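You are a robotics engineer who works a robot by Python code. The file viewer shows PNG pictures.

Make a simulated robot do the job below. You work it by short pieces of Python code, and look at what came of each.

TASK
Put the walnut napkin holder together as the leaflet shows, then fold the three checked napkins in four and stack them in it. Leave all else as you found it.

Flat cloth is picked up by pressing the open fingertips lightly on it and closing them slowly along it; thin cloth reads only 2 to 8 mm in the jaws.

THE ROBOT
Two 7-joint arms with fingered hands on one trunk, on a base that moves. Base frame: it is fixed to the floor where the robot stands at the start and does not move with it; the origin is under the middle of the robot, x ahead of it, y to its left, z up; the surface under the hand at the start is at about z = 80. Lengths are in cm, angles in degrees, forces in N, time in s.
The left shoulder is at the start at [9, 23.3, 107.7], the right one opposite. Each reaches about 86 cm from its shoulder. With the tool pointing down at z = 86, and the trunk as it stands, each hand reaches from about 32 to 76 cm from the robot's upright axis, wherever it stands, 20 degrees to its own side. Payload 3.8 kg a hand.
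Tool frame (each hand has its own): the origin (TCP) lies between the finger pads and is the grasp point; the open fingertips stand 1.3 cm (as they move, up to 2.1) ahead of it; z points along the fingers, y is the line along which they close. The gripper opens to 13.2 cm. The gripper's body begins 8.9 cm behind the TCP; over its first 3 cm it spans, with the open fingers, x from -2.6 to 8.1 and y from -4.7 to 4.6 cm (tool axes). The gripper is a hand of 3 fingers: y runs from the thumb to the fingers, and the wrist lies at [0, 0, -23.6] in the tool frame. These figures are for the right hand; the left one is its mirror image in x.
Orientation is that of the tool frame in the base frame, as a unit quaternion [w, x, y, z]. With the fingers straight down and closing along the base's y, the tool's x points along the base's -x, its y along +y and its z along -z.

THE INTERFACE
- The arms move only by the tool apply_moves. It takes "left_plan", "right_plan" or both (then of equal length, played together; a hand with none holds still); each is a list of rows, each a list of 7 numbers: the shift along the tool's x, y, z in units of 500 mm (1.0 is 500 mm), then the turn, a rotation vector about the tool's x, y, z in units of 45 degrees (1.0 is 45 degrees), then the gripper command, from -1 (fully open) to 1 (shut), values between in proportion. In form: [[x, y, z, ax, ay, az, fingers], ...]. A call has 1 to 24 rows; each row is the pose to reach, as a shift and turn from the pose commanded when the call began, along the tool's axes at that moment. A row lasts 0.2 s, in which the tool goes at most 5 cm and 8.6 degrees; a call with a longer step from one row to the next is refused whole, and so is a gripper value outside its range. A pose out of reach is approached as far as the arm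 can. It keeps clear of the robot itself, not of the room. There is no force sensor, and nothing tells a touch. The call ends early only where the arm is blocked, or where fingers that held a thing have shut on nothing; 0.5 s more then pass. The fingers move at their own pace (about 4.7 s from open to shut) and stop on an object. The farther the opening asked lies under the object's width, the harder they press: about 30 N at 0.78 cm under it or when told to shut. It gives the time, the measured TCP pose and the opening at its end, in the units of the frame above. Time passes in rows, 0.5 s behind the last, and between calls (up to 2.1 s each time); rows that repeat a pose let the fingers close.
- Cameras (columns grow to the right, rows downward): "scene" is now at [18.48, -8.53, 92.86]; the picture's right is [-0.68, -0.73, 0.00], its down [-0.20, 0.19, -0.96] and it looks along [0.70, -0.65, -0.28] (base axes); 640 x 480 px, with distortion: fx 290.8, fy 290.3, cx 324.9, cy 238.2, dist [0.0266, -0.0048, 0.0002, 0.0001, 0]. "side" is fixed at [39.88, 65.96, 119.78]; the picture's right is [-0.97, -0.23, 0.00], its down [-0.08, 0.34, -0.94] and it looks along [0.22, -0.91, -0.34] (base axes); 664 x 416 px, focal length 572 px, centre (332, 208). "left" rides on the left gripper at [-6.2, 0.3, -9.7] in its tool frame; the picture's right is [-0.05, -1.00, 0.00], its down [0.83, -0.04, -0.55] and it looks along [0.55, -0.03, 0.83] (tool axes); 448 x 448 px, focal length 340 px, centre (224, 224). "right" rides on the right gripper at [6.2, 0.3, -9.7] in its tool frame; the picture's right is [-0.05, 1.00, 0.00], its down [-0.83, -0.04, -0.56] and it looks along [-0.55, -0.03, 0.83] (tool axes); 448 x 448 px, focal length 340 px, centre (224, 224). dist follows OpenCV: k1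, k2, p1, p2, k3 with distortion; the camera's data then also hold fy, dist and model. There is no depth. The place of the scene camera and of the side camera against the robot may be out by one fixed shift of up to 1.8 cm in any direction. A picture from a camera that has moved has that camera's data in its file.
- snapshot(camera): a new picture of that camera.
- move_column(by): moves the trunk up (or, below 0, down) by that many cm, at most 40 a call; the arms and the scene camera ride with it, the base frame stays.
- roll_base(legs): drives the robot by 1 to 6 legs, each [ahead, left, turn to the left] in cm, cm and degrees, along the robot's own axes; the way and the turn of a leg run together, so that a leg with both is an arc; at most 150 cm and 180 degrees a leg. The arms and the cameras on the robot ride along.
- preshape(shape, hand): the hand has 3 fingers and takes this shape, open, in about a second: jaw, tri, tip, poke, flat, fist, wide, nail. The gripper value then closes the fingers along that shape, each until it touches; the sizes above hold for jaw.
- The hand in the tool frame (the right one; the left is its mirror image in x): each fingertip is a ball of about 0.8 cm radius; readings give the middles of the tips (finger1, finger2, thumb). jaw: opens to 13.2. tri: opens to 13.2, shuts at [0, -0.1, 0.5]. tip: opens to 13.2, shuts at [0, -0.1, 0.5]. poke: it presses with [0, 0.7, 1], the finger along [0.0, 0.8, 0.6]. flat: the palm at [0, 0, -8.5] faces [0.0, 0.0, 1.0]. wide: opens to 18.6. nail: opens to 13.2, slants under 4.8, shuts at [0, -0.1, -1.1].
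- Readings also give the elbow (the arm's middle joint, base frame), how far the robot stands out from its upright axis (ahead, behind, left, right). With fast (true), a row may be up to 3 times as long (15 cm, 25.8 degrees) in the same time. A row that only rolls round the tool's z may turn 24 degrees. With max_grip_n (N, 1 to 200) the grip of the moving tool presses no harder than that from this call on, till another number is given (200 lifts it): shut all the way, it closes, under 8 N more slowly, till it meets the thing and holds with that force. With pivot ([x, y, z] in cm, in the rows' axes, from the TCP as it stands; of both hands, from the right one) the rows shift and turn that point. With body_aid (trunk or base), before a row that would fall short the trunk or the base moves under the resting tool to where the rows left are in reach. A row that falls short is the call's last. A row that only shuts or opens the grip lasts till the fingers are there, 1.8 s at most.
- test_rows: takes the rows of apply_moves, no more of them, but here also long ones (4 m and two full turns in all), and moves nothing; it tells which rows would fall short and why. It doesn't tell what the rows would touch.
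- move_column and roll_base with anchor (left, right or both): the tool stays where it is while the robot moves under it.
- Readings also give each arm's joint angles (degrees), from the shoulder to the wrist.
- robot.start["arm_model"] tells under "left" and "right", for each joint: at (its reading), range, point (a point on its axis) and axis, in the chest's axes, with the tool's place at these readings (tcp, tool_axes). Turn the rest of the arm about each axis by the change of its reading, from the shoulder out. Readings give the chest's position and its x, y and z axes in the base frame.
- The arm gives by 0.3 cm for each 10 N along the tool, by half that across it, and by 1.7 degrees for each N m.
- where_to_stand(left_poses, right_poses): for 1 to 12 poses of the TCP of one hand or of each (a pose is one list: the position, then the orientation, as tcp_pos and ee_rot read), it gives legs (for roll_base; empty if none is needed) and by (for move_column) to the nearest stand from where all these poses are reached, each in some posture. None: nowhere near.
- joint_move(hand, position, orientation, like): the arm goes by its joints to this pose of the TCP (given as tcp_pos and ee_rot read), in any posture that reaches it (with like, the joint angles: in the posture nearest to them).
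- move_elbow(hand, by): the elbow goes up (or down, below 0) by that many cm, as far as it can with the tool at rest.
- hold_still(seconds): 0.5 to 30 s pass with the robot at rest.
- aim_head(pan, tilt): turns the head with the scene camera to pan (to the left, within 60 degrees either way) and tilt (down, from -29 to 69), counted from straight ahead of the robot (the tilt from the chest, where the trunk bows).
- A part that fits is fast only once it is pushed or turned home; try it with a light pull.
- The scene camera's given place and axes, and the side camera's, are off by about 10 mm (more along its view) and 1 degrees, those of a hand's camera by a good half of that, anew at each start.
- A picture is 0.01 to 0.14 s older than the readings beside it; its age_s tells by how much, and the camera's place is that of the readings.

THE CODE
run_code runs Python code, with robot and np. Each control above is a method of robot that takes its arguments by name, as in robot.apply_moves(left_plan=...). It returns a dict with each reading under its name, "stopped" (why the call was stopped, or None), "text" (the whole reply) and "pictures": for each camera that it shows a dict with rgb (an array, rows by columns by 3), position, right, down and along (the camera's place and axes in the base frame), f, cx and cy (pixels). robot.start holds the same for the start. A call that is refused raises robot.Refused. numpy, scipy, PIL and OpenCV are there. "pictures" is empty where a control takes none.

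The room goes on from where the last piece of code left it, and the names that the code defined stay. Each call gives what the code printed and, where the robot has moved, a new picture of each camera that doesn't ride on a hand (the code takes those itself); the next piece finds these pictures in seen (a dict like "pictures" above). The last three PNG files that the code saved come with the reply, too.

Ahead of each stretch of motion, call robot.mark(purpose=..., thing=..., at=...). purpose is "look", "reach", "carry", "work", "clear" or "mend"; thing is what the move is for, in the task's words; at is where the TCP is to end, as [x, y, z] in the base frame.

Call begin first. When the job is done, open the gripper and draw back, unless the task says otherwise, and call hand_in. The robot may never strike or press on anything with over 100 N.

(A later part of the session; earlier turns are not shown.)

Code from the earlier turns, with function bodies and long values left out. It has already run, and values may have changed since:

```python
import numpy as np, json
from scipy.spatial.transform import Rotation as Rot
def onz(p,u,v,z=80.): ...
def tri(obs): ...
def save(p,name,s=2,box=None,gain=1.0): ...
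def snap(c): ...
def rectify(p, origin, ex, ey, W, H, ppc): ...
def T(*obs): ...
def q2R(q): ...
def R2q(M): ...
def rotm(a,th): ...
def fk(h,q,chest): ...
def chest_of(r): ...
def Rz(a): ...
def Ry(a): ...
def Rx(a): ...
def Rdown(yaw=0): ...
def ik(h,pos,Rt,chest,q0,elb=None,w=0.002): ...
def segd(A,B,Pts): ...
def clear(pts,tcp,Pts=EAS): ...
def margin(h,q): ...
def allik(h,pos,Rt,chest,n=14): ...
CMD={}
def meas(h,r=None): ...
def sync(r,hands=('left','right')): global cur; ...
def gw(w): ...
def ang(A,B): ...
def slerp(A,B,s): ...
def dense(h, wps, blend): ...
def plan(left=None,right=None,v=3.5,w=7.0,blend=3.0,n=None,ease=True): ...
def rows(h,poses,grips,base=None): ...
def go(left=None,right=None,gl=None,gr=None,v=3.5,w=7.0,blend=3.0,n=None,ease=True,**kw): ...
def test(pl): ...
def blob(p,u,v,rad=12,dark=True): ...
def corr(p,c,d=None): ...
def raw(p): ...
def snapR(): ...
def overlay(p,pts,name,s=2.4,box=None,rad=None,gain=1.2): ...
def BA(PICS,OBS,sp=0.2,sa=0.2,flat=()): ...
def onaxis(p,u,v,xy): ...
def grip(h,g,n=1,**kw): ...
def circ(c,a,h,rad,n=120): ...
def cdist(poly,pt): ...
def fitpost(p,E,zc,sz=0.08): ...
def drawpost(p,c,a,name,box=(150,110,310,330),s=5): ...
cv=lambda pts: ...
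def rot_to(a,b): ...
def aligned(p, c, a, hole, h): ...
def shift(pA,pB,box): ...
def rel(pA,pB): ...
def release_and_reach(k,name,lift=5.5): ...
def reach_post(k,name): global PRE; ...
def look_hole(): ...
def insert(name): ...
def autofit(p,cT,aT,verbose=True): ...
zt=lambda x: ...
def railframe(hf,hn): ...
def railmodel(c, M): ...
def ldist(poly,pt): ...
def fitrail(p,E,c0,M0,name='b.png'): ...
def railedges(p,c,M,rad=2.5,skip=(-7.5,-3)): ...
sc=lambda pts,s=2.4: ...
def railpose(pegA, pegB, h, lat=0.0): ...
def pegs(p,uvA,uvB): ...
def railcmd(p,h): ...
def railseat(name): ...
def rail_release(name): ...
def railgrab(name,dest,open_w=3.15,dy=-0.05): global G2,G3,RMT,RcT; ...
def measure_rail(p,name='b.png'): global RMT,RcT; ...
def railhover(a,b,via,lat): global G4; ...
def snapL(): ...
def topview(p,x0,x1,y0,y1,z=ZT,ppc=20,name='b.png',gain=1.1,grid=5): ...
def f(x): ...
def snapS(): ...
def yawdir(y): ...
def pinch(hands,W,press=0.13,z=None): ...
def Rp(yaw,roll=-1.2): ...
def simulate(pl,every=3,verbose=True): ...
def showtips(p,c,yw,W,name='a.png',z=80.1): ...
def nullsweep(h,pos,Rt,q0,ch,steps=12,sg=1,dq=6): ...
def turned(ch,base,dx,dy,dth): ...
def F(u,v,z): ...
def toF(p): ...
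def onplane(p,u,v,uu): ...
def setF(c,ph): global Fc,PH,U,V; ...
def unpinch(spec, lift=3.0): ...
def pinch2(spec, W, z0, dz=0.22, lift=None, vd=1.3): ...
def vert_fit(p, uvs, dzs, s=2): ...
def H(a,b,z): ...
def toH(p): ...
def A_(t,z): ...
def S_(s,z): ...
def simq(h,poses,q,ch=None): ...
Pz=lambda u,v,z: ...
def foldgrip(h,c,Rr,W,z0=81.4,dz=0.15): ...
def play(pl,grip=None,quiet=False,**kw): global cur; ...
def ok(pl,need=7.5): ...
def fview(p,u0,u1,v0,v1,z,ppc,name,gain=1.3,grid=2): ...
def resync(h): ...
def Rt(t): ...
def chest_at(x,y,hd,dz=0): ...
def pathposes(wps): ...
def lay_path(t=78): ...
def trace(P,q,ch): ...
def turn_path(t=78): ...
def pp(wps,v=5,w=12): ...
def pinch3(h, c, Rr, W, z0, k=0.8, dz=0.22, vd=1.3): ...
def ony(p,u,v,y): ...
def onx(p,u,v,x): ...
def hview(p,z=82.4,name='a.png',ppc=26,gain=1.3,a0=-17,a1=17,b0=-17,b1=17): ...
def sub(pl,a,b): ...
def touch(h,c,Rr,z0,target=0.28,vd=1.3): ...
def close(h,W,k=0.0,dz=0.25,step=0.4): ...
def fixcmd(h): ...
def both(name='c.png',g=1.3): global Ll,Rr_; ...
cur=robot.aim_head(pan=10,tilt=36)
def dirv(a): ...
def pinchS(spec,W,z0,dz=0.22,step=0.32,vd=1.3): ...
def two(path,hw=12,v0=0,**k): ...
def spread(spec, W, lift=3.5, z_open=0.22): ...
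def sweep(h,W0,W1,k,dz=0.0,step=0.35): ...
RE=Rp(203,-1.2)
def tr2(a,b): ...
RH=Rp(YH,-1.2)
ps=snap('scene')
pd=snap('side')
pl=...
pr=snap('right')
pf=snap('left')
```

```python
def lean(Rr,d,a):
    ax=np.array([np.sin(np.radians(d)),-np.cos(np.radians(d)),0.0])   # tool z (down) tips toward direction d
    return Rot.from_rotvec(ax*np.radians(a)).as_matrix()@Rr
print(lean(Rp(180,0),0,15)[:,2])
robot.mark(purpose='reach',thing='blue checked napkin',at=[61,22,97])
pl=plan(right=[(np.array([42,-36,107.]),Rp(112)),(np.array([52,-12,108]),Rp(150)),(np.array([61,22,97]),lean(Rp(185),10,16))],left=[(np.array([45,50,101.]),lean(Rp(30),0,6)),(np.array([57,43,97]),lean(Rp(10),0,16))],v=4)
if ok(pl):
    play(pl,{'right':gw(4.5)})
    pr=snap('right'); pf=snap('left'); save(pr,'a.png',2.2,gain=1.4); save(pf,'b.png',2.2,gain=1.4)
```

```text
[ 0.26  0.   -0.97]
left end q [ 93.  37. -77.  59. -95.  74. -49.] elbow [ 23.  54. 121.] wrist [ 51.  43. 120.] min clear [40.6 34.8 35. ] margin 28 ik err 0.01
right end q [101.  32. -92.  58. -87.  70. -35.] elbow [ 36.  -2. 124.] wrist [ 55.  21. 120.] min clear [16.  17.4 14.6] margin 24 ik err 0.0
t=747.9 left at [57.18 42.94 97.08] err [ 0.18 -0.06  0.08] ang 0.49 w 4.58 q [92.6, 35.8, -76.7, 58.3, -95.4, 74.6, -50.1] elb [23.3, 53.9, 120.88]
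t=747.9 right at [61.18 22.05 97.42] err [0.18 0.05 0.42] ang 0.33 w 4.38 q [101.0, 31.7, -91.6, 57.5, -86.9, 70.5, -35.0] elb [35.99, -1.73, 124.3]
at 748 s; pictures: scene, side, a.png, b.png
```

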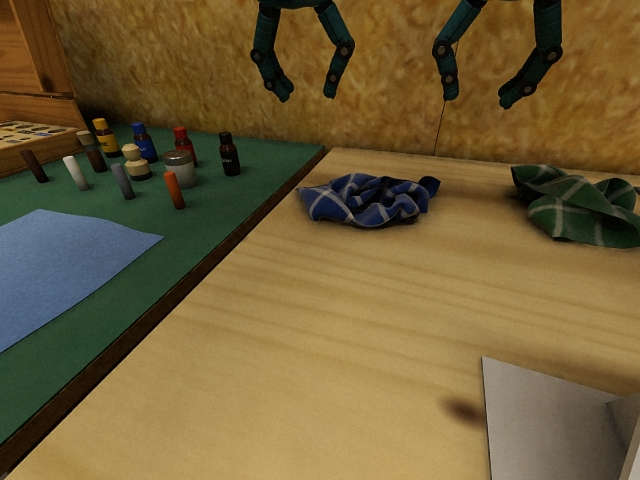

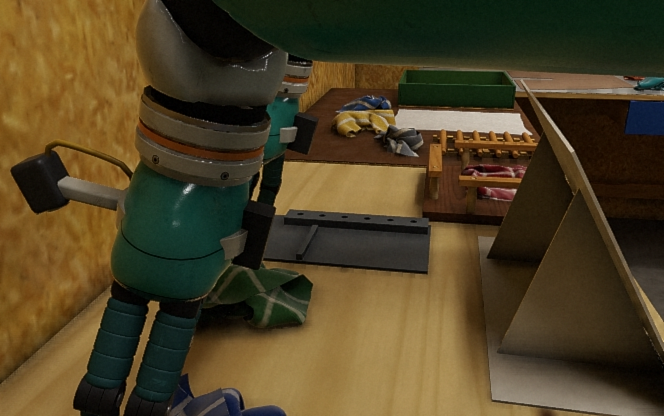

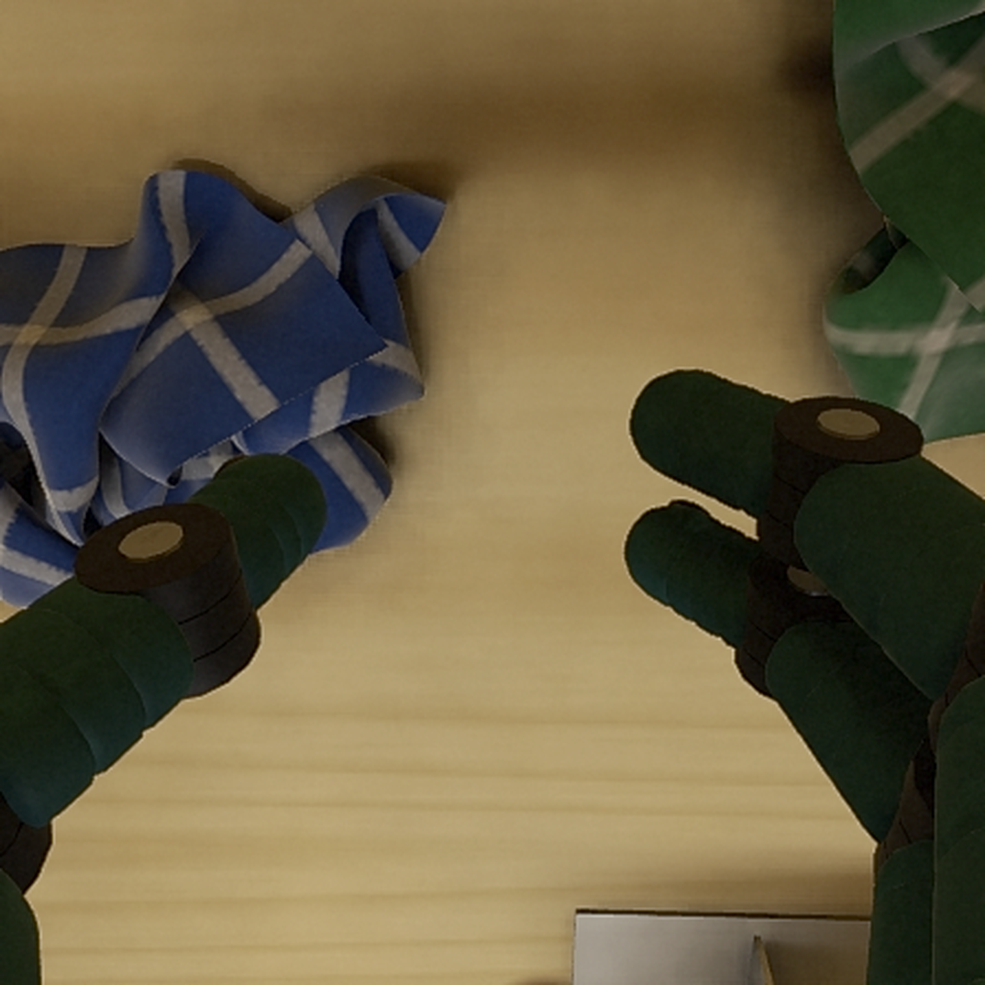

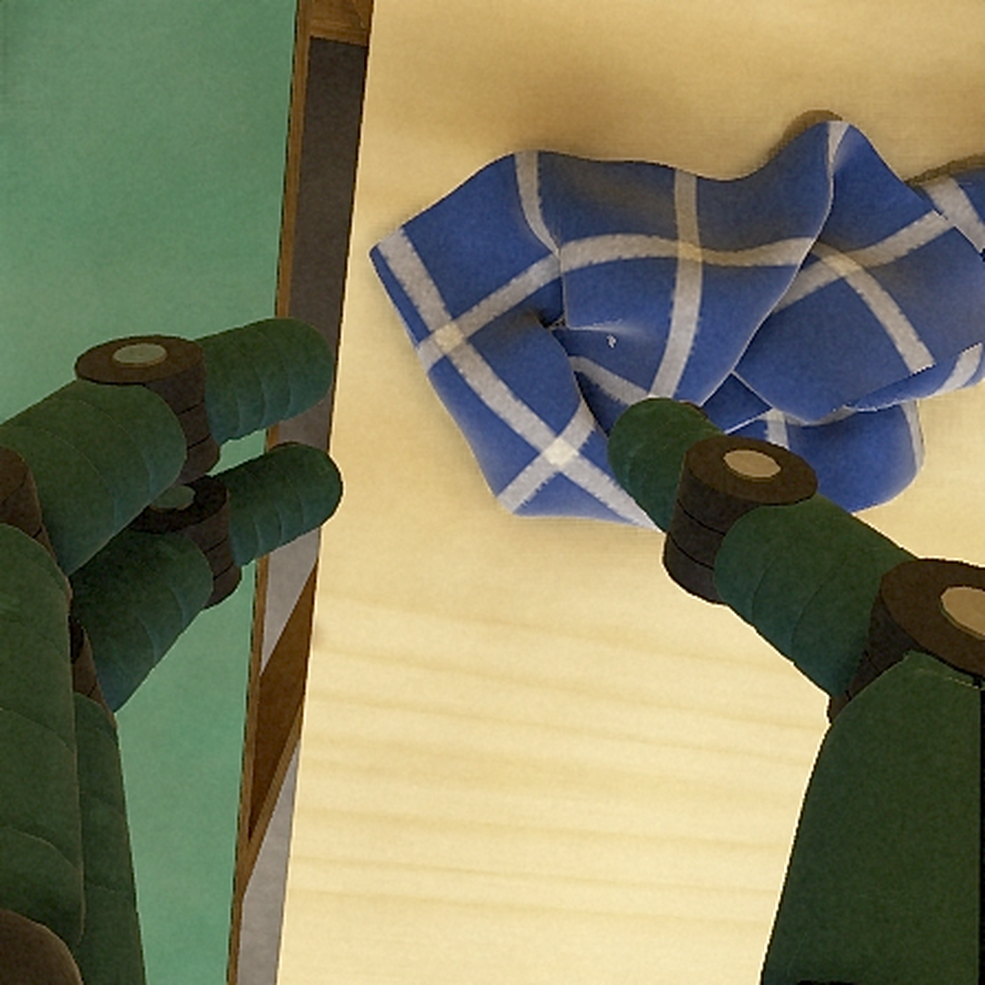

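```python
ps=snap('scene'); pd0=pd; pd=snap('side')
save(pr,'a.png',4.5,box=(0,55,225,270),gain=1.7); save(pf,'b.png',3.5,box=(150,40,448,260),gain=1.3)
s=2.2
for nm,obs in [('A tip',[(pr,388/s,347/s),(pd0,150+425/6,340+289/6)]),
  ('cross',[(pr,190/s,315/s),(pf,843/s,263/s)]),
  ('line1 at far edge',[(pr,300/s,248/s),(pf,938/s,218/s)]),
  ('line at near edge',[(pr,267/s,412/s),(pf,924/s,368/s),(pd0,150+438/6,340+352/6)]),
  ('line2 far',[(pr,172/s,172/s),(pf,838/s,122/s)]),
  ('cross3',[(pr,28/s,335/s),(pf,688/s,252/s)]),
  ('D tip',[(pr,444/s,203/s),(pd0,150+226/6,340+201/6),(ps,285+935/6,160+130/6)]),
  ('under line',[(pr,337/s,380/s),(pf,970/s,357/s)]),
  ('left tip',[(pf,369/s,251/s),(ps,285+62/6,160+178/6)])]:
    X,e=tri(obs); print(nm,X.round(1),e)
```

```text
A tip [61.1 25.2 85.2] [0.67, 0.67]
cross [62.4 32.2 83.6] [0.14, 0.14]
line1 at far edge [64.6 28.9 82.2] [0.12, 0.12]
line at near edge [59.5 28.9 86.3] [0.23, 1.09, 1.26]
line2 far [66.7 33.1 81.9] [0.02, 0.02]
cross3 [61.6 37.3 84.1] [0.14, 0.14]
D tip [65.4 23.3 84.5] [0.78, 0.68, 0.37]
under line [60.5 27.3 84.2] [0.12, 0.12]
left tip [59.6 47.1 80.8] [0.21, 0.21]
at 748 s; pictures: a.png, b.png
```

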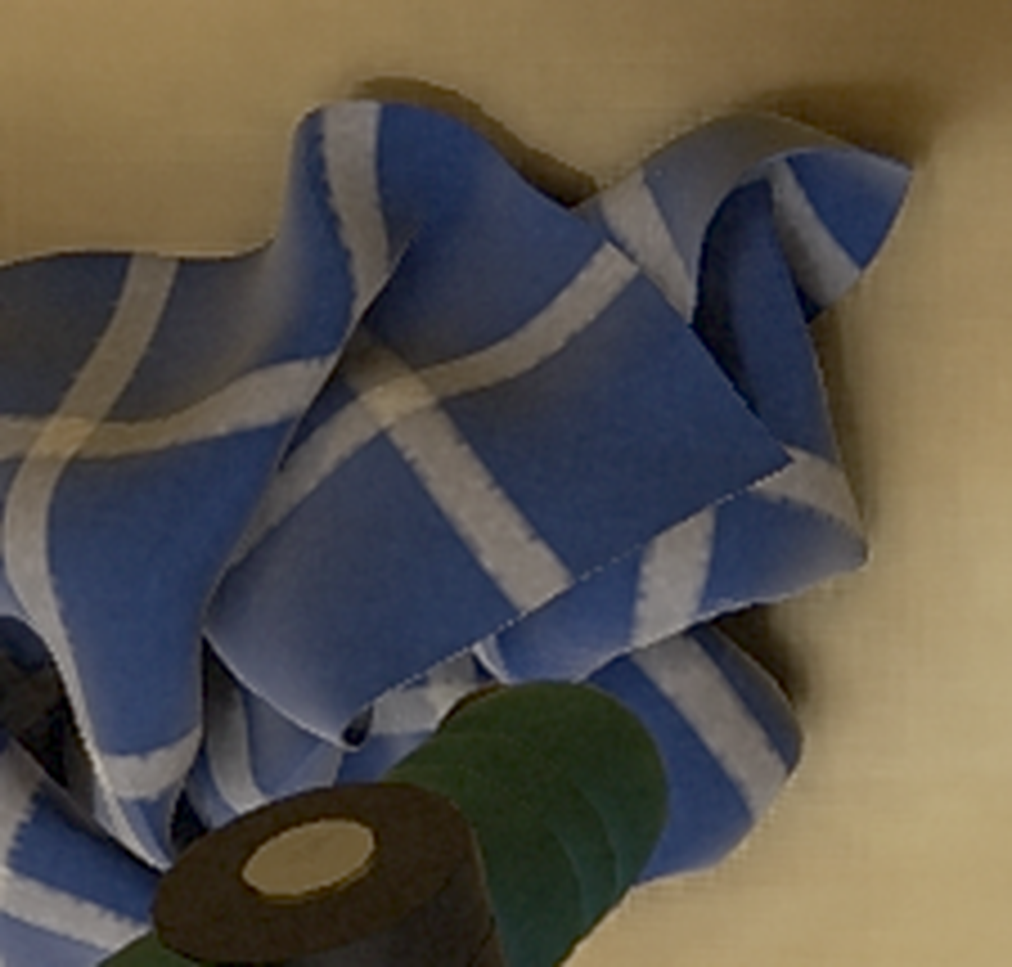

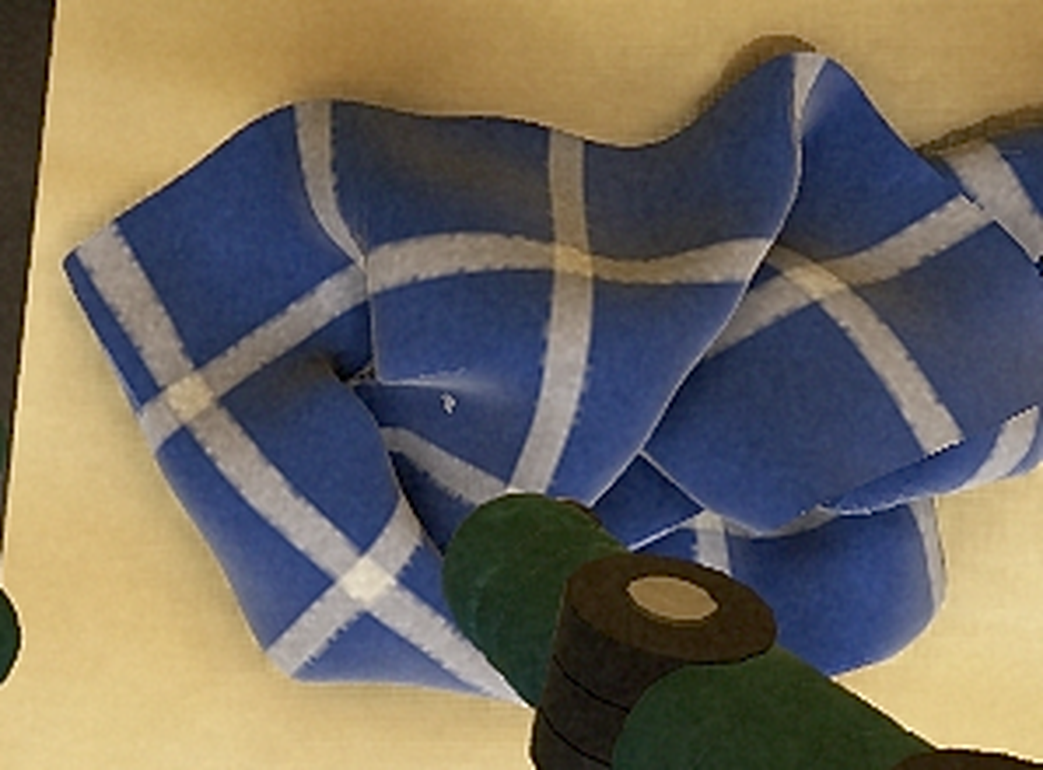

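```python
pr1=pr
for px in [(444,203),(367,176),(313,206),(415,258),(423,393)]:
    print(px,[onz(pr1,px[0]/s,px[1]/s,z).round(1) for z in (81,84)])
RD=lean(Rp(195),18,26)
for tgt in [(65.6,24.6,82.8),(66.3,24.6,82.5)]:
    pl=plan(right=[(np.array([64,24,89.5]),RD),(np.array(tgt),RD)]); print(ok(pl))
robot.mark(purpose='reach',thing='blue checked napkin: standing corner',at=[65.8,24.5,82.8])
pl=plan(right=[(np.array([64.5,24,89.5]),RD)],v=2.5)
if ok(pl):
    play(pl); pr=snap('right'); save(pr,'a.png',2.2,gain=1.6)
```

```text
(444, 203) [array([66.1, 24.2, 81. ]), array([66. , 23.9, 84. ])]
(367, 176) [array([66.9, 26.8, 81. ]), array([66.6, 26.3, 84. ])]
(313, 206) [array([65.9, 28.7, 81. ]), array([65.7, 28. , 84. ])]
(415, 258) [array([64.3, 25.1, 81. ]), array([64.3, 24.8, 84. ])]
(423, 393) [array([59.5, 24.8, 81. ]), array([60.1, 24.5, 84. ])]
right end q [ 87.  18. -95.  38. -96.  49. -47.] elbow [ 35.   3. 114.] wrist [ 56.  22. 104.] min clear [ 7.   7.4 24.2] margin 36 ik err 0.01
NOT OK: every row is in reach
right fingertips at the last pose, as now bent (base frame): [[67.6, 21.9, 82.7], [65.5, 21.3, 81.6], [64.9, 27.7, 82.2]]
False
right end q [ 86.  16. -94.  32. -95.  49. -51.] elbow [ 34.   4. 113.] wrist [ 56.  22. 104.] min clear [ 6.2  6.5 24.3] margin 30 ik err 0.01
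NOT OK: every row is in reach
right fingertips at the last pose, as now bent (base frame): [[68.3, 21.9, 82.4], [66.2, 21.3, 81.3], [65.6, 27.7, 81.9]]
False
right end q [ 94.  28. -95.  54. -97.  54. -39.] elbow [ 36.  -1. 119.] wrist [ 55.  21. 111.] min clear [11.8 12.7 24.5] margin 47 ik err 0.0
t=749.4 right at [64.73 24.02 89.99] err [0.23 0.02 0.49] ang 0.18 w 4.38 q [93.7, 27.6, -94.5, 53.9, -96.9, 54.0, -39.9] elb [36.1, -0.71, 119.28]
at 749 s; pictures: scene, side, a.png
```

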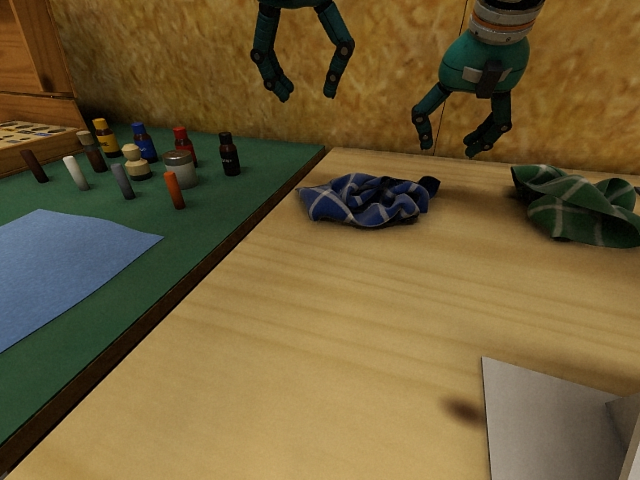

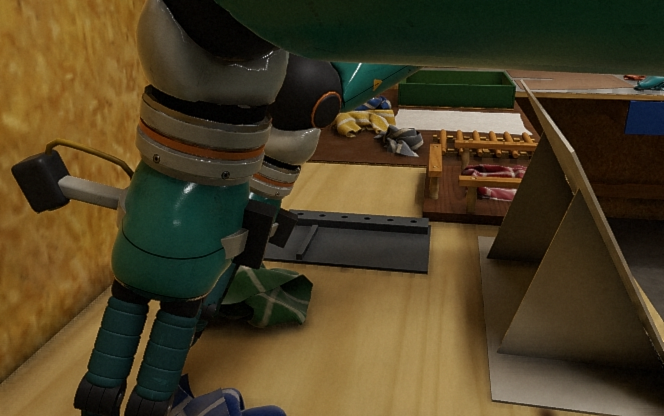

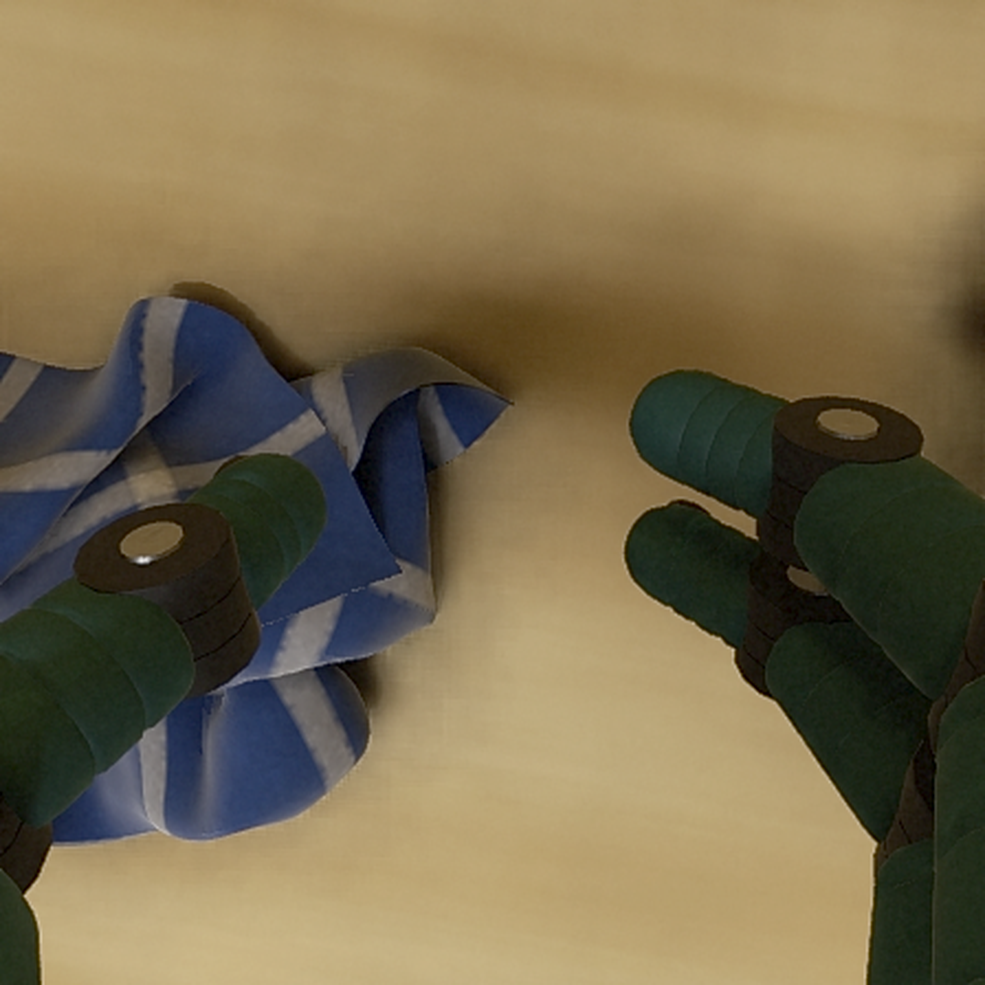

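```python
for nm,a,b in [('D tip',(444,203),(513,403)),('A tip',(388,347),(401,573)),('roll pt',(423,395),(434,620)),('line top',(310,206),(327,369)),('A line1',(300,248),(318,418)),('D inner line low',(412,258),(455,456))]:
    X,e=tri([(pr1,a[0]/s,a[1]/s),(pr,b[0]/s,b[1]/s)]); print(nm,X.round(1),e)
for yw,la in [(195,26),(195,32),(195,38),(180,32),(165,32)]:
    R_=lean(Rp(yw),18,la); pl=plan(right=[(np.array([65.7,25.2,83.0]),R_)]); print(yw,la); simulate(pl)
```

```text
D tip [65.9 23.9 84.5] [0.03, 0.03]
A tip [61.6 25.5 85. ] [0.04, 0.04]
roll pt [59.5 24.8 81.4] [0.0, 0.0]
line top [65.7 28.2 84. ] [0.12, 0.12]
A line1 [64.5 28.6 83.2] [0.05, 0.05]
D inner line low [64.3 25.  83.1] [0.02, 0.02]
195 26
right end q [  96.    8. -134.   21.  -39.   59.   98.] elbow [ 33.   9. 116.] wrist [ 57.  23. 107.] min clear [ 6.7  6.6 24.5] margin 9 ik err 5.54
195 32
right end q [  92.    6. -126.   14.  -47.   59.   98.] elbow [ 32.   9. 114.] wrist [ 58.  23. 106.] min clear [ 6.3  6.2 24.5] margin 12 ik err 3.86
195 38
right end q [ 88.   7. -92.  14. -85.  60. 101.] elbow [ 32.   9. 113.] wrist [ 57.  23. 106.] min clear [ 5.6  5.5 24.5] margin 9 ik err 2.37
180 32
right end q [  96.   28. -118.   71. -119.   32. -168.] elbow [ 36.  -1. 120.] wrist [ 48.  19. 102.] min clear [ 4.4  5.3 18.7] margin 4 ik err 12.04
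165 32
right end q [  97.   28. -118.   67. -105.   29. -170.] elbow [ 36.  -1. 120.] wrist [ 50.  19. 103.] min clear [ 3.9  4.8 20.1] margin 2 ik err 28.19
at 749 s; pictures: none, as the robot has not moved
```

```python
print(R_.round(2)); print(RD.round(2)); print(lean(Rp(195),18,26).round(2))
```

```text
[[-1.   -0.04  0.07]
 [-0.03  0.98  0.19]
 [-0.08  0.18 -0.98]]
[[ 0.87  0.26  0.42]
 [ 0.23 -0.97  0.12]
 [ 0.44 -0.   -0.9 ]]
[[-0.88 -0.48  0.03]
 [-0.48  0.88 -0.07]
 [ 0.01 -0.07 -1.  ]]
at 749 s; pictures: none, as the robot has not moved
```

```python
RDs=RD.copy(); RD=np.diag([-1.,1,-1]); print(np.allclose(lean(Rp(195),18,26),RDs), np.allclose(Rp(203,-1.2),RE))
for yw_,la_ in [(195,26),(195,32),(195,38),(180,32),(165,32)]:
    R1=lean(Rp(yw_),18,la_); pl=plan(right=[(np.array([65.9,25.6,83.2]),R1)]); print(yw_,la_); simulate(pl)
    o=nullsweep('right',pl['right'][-1][0],R1,np.array(cur['right_joint angles']),chest_of(cur),steps=6)
    print([(x[1].round(0).tolist(),x[2][:2],round(x[3])) for x in o[::2]])
```

```text
True True
195 26
right end q [ 87.  15. -93.  33. -95.  50. -50.] elbow [ 34.   4. 114.] wrist [ 56.  23. 104.] min clear [ 6.6  6.9 24.7] margin 31 ik err 0.01
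[([34.0, 4.0, 114.0], [np.float64(6.6), np.float64(6.9)], 31), ([34.0, 5.0, 114.0], [np.float64(7.4), np.float64(7.6)], 31), ([34.0, 5.0, 115.0], [np.float64(8.1), np.float64(8.2)], 31)]
195 32
right end q [  88.   21.  -98.   46. -105.   44.  -35.] elbow [ 35.   2. 115.] wrist [ 54.  22. 103.] min clear [ 7.6  8.1 24. ] margin 44 ik err 0.0
[([35.0, 2.0, 115.0], [np.float64(7.6), np.float64(8.1)], 44), ([35.0, 3.0, 116.0], [np.float64(8.8), np.float64(9.2)], 41), ([35.0, 3.0, 117.0], [np.float64(9.8), np.float64(10.0)], 33)]
195 38
right end q [  88.   23. -102.   54. -117.   40.  -20.] elbow [ 36.   0. 115.] wrist [ 52.  22. 102.] min clear [ 8.1  8.7 22.6] margin 45 ik err 0.01
[([36.0, 0.0, 115.0], [np.float64(8.2), np.float64(8.7)], 45), ([36.0, 1.0, 117.0], [np.float64(9.6), np.float64(9.8)], 36), ([35.0, 3.0, 118.0], [np.float64(10.8), np.float64(10.5)], 28)]
180 32
right end q [  87.   20.  -97.   45. -105.   44.  -21.] elbow [ 35.   2. 114.] wrist [ 54.  22. 103.] min clear [ 7.5  7.9 24.1] margin 43 ik err 0.0
[([35.0, 2.0, 114.0], [np.float64(7.5), np.float64(8.0)], 43), ([35.0, 3.0, 116.0], [np.float64(8.6), np.float64(9.0)], 42), ([35.0, 3.0, 117.0], [np.float64(9.6), np.float64(9.9)], 34)]
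165 32
right end q [  87.   20.  -96.   45. -105.   45.   -7.] elbow [ 35.   2. 114.] wrist [ 54.  22. 103.] min clear [ 7.3  7.8 24.2] margin 43 ik err 0.01
[([35.0, 2.0, 114.0], [np.float64(7.4), np.float64(7.8)], 43), ([35.0, 2.0, 115.0], [np.float64(8.5), np.float64(8.9)], 43), ([35.0, 3.0, 117.0], [np.float64(9.5), np.float64(9.8)], 35)]
at 749 s; pictures: none, as the robot has not moved
```

```python
R1=lean(Rp(148),18,34)
robot.mark(purpose='reach',thing='blue checked napkin: standing corner',at=[65.8,25.3,82.6])
pl=plan(right=[(np.array([65.5,24.9,87]),R1),(np.array([65.75,25.3,82.75]),R1)],v=1.6,w=8)
if ok(pl,7.3):
    play(pl,{'right':gw(3.6)}); pr=snap('right'); save(pr,'a.png',2,gain=1.6); ps=snap('scene'); save(ps,'b.png',5,box=(340,110,540,240),gain=1.5)
    p,Rr=meas('right'); print((p+np.array(cur['right_fingertips'])@Rr.T).round(1))
```

```text
right end q [  86.   22.  -96.   49. -110.   44.   15.] elbow [ 35.   1. 114.] wrist [ 53.  22. 103.] min clear [ 7.1  7.7 23.1] margin 45 ik err 0.01
NOT OK: every row is in reach
right fingertips at the last pose, as now bent (base frame): [[65.6, 22.1, 81.3], [63.8, 23.5, 80.4], [67.3, 27.9, 83.4]]
at 749 s; pictures: scene, side
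```

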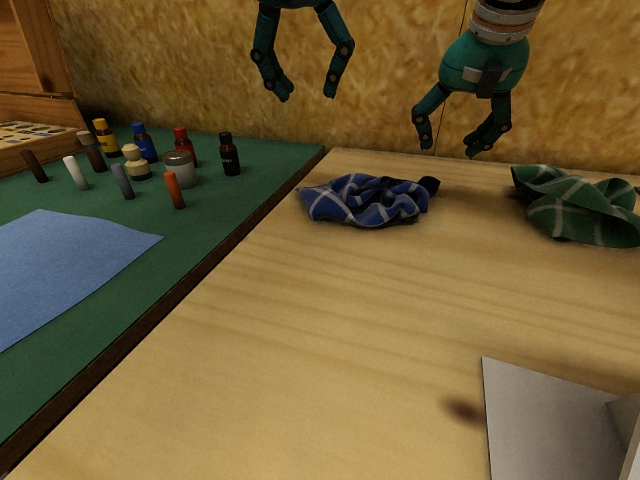

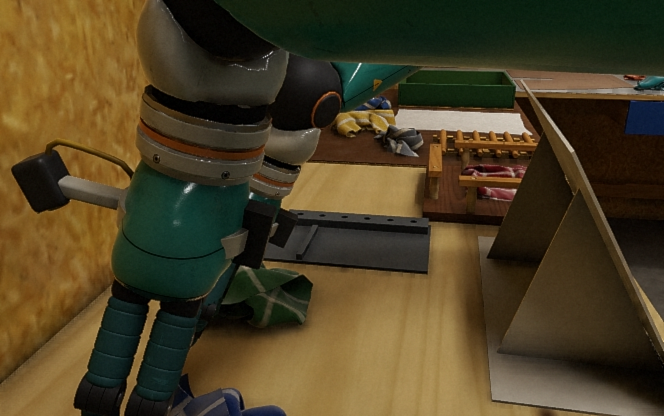

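```python
r=robot.move_elbow(hand='right',by=2.0); cur=r; print(r['stopped'],r['right_elbow'],r['right_tcp_pos'])
pl=plan(right=[(np.array([65.5,24.9,87]),R1),(np.array([65.75,25.3,82.9]),R1)],v=1.6,w=8)
if ok(pl,7.4):
    play(pl,{'right':gw(3.6)}); pr=snap('right'); save(pr,'a.png',2,gain=1.6); ps=snap('scene'); save(ps,'b.png',5,box=(340,110,540,240),gain=1.5)
    p,Rr=meas('right'); print((p+np.array(cur['right_fingertips'])@Rr.T).round(1))
```

```text
None [35.92, 0.39, 121.5] [64.77, 24.01, 89.94]
right end q [  92.   21. -111.   49.  -97.   37.   18.] elbow [ 35.   2. 117.] wrist [ 53.  22. 103.] min clear [ 9.5  9.8 23.1] margin 36 ik err 0.01
t=752.7 right at [66.01 25.3  83.33] err [0.26 0.   0.43] ang 0.28 w 3.7 q [91.9, 20.9, -109.5, 48.2, -97.3, 37.5, 15.9] elb [35.38, 2.11, 116.52]
[[66.1 22.6 82.3]
 [64.3 23.9 81.4]
 [67.4 27.6 84.1]]
at 753 s; pictures: scene, side, a.png, b.png
```

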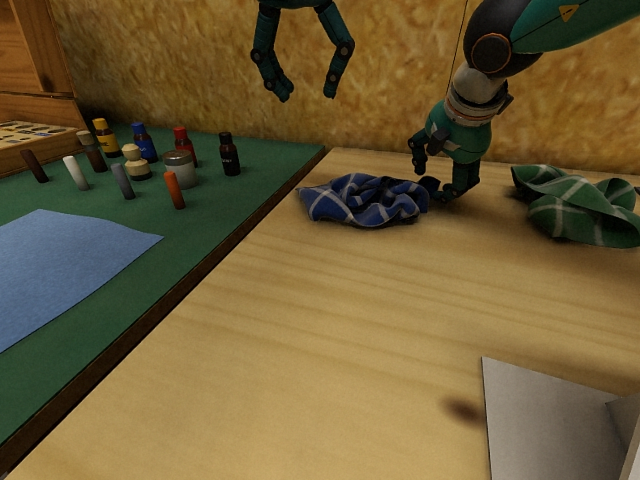

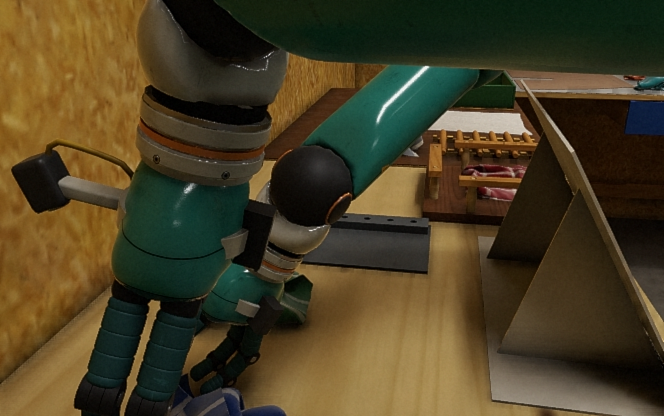

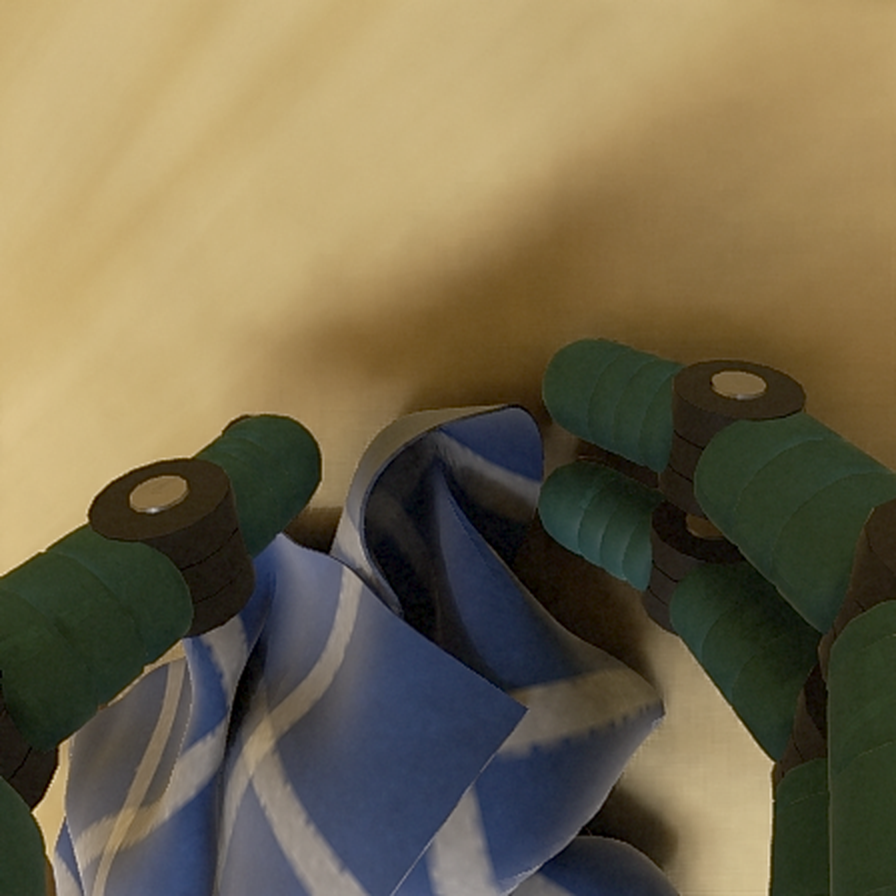

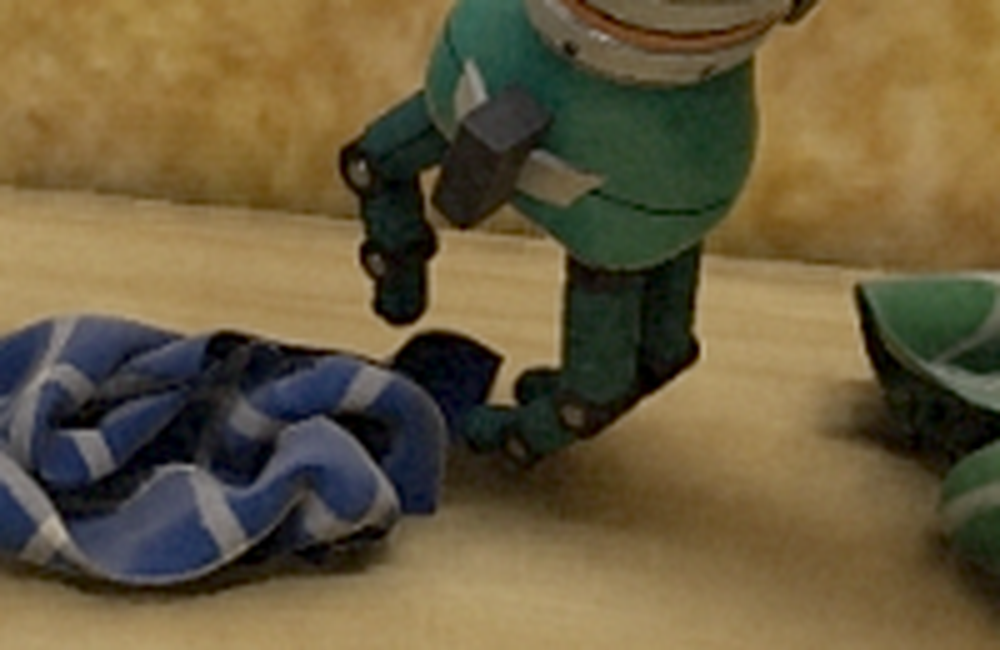

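```python
p,Rr=CMD['right']; ws=[3.4,3.0,2.5,2.0,1.5,1.0,0.5,0,0,0]; fs=[0.25,0.45,0.6,0.75,0.9,1,1,1,1,1]
r=play({'right':[(p+np.array([-0.2,0.15,-1.2])*f,Rr) for f in fs]},{'right':[gw(w) for w in ws]}); print(r['right_fingertips'])
pr=snap('right'); save(pr,'a.png',2,gain=1.6); ps=snap('scene'); save(ps,'b.png',5,box=(340,110,540,240),gain=1.5)
```

```text
t=755.2 right at [65.84 25.43 82.13] err [ 0.29 -0.02  0.43] ang 0.28 w 0.7 q [90.7, 19.7, -109.7, 46.6, -97.7, 36.8, 16.0] elb [35.09, 2.51, 115.61]
[[1.23, 0.6, 0.28], [-1.12, 0.48, 0.19], [0.05, -0.32, -0.15]]
at 755 s; pictures: scene, side, a.png, b.png
```

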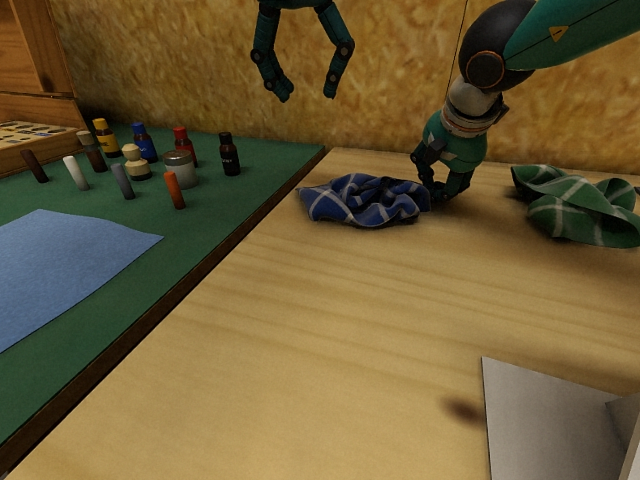

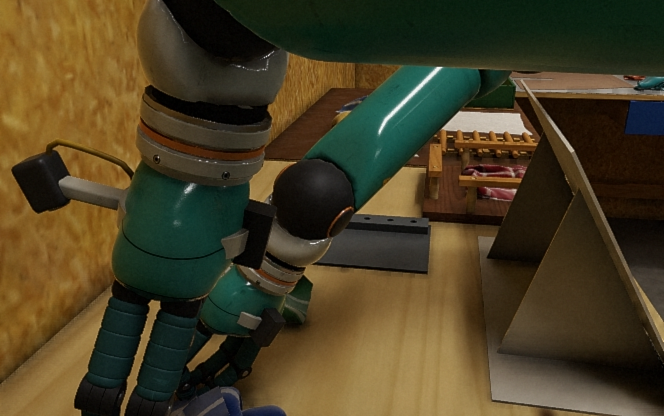

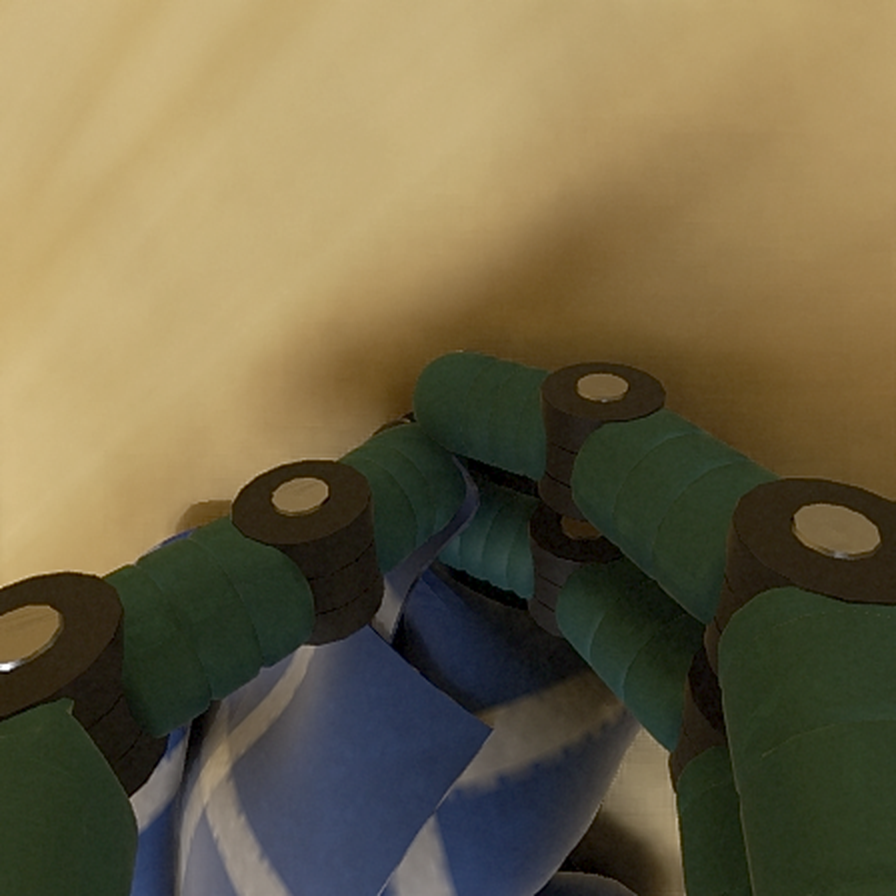

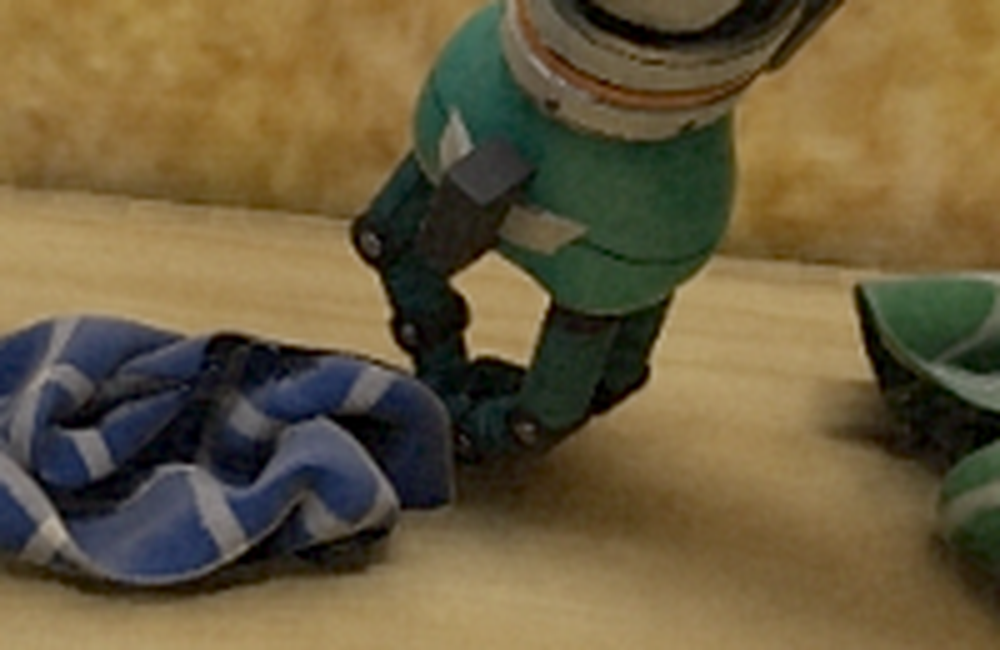

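```python
robot.mark(purpose='work',thing='blue checked napkin: spread it out',at=[50,15,86.5])
R2=lean(Rp(140),18,10)
pl=plan(right=[(np.array([64,21,85.5]),lean(Rp(148),18,30)),(np.array([58,16,87]),lean(Rp(144),18,20)),(np.array([50,15,86.5]),R2)],v=2.0)
if ok(pl): play(pl)
pr=snap('right'); pf=snap('left'); ps=snap('scene'); save(pr,'a.png',2,gain=1.5); save(pf,'b.png',2,gain=1.3); save(ps,'c.png',3.6,box=(270,130,570,290),gain=1.5)
```

```text
right end q [ 101.   45. -111.   91.  -86.   53.   28.] elbow [ 36.  -9. 125.] wrist [ 46.  14. 110.] min clear [ 9.4  9.7 15.7] margin 36 ik err 0.0
t=758.5 right at [50.19 14.94 86.92] err [ 0.19 -0.06  0.42] ang 0.12 w 0.45 q [101.8, 45.0, -110.3, 90.7, -85.5, 53.0, 27.2] elb [35.9, -9.2, 125.71]
at 759 s; pictures: scene, side, a.png, b.png, c.png
```

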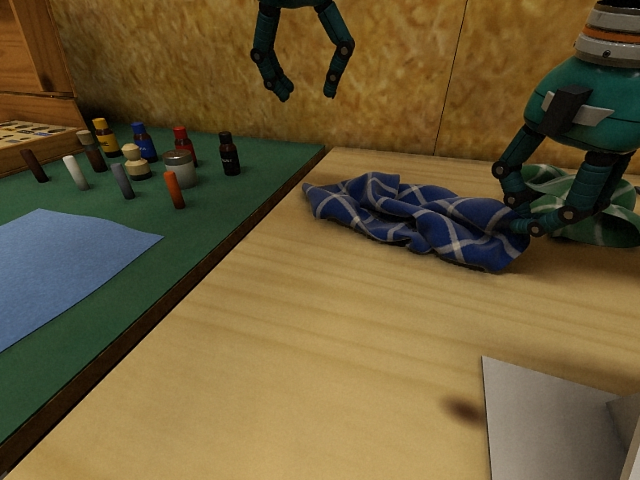

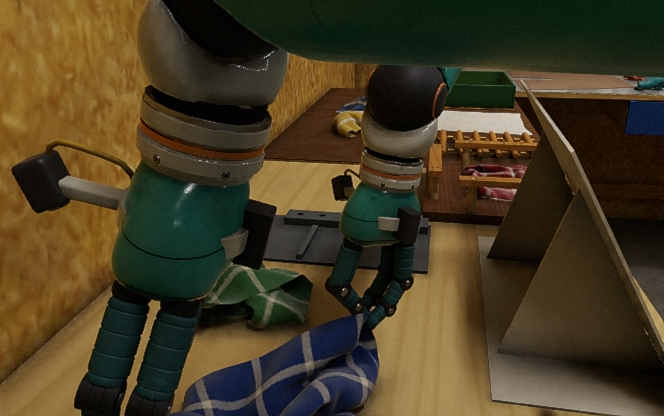

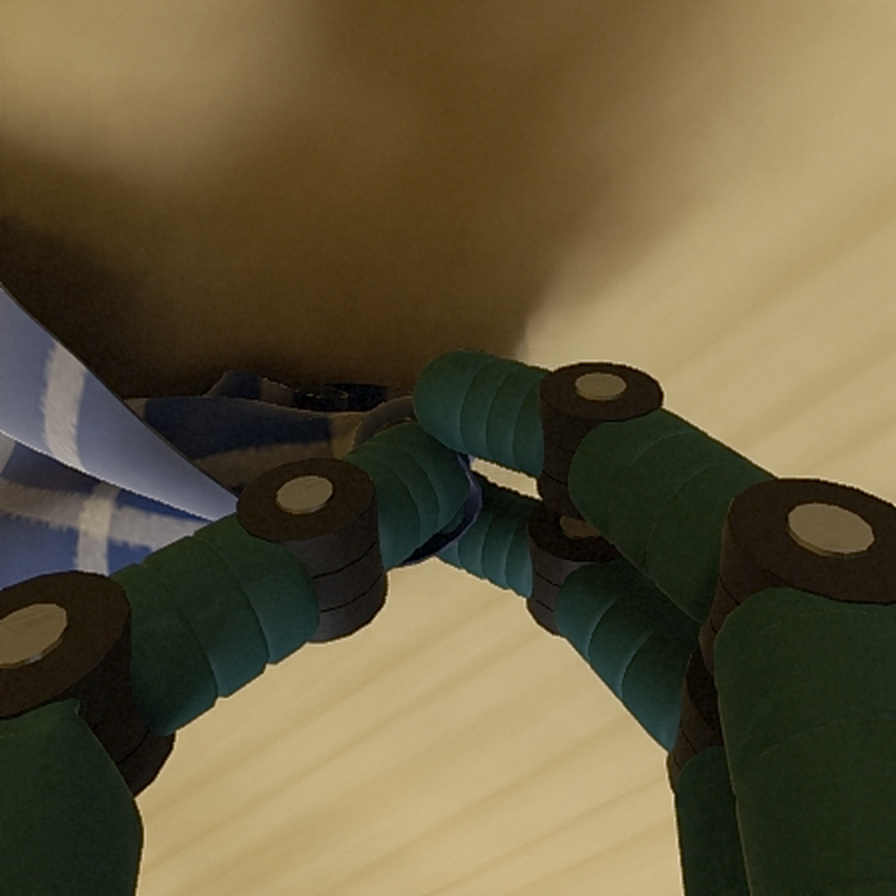

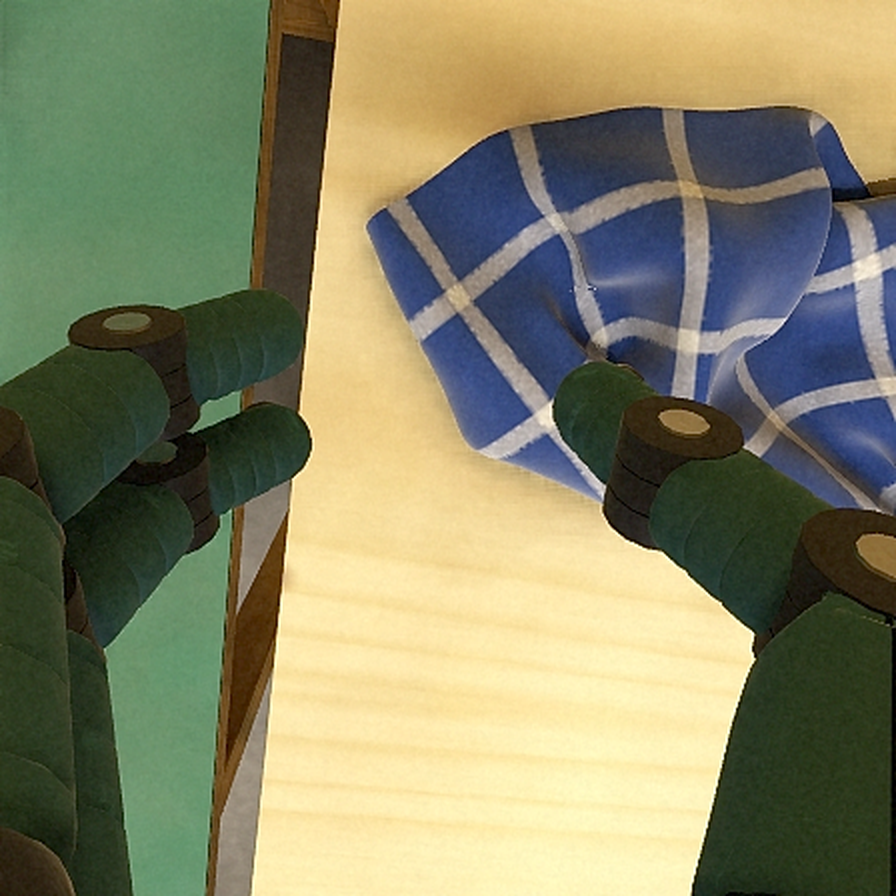

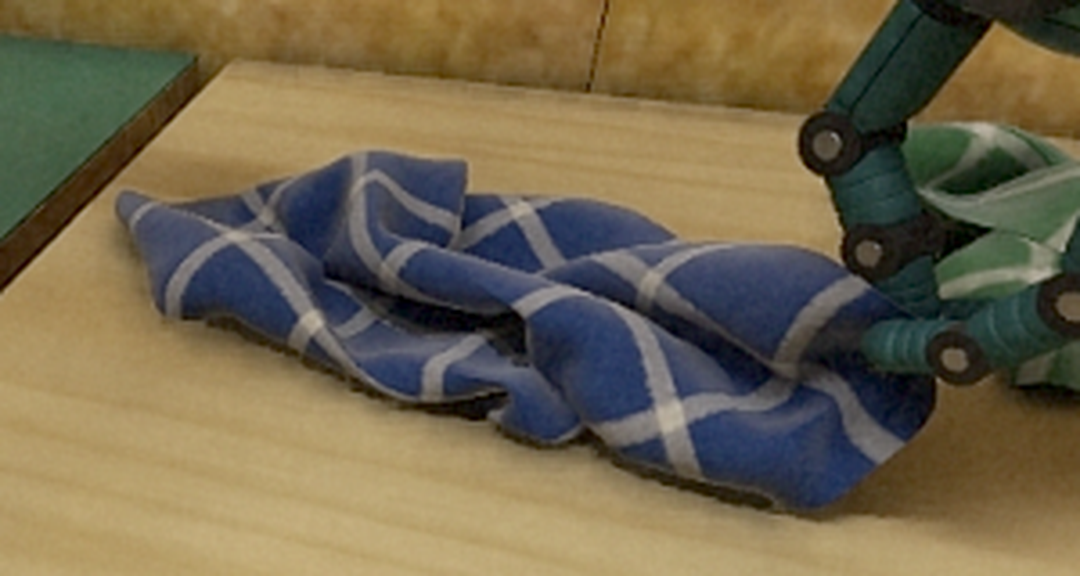

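```python
pd=snap('side'); save(pd,'a.png',4.6,box=(160,296,400,416),gain=1.7); save(pf,'b.png',4.5,box=(260,40,448,270),gain=1.3)
```

```text
at 759 s; pictures: a.png, b.png
```

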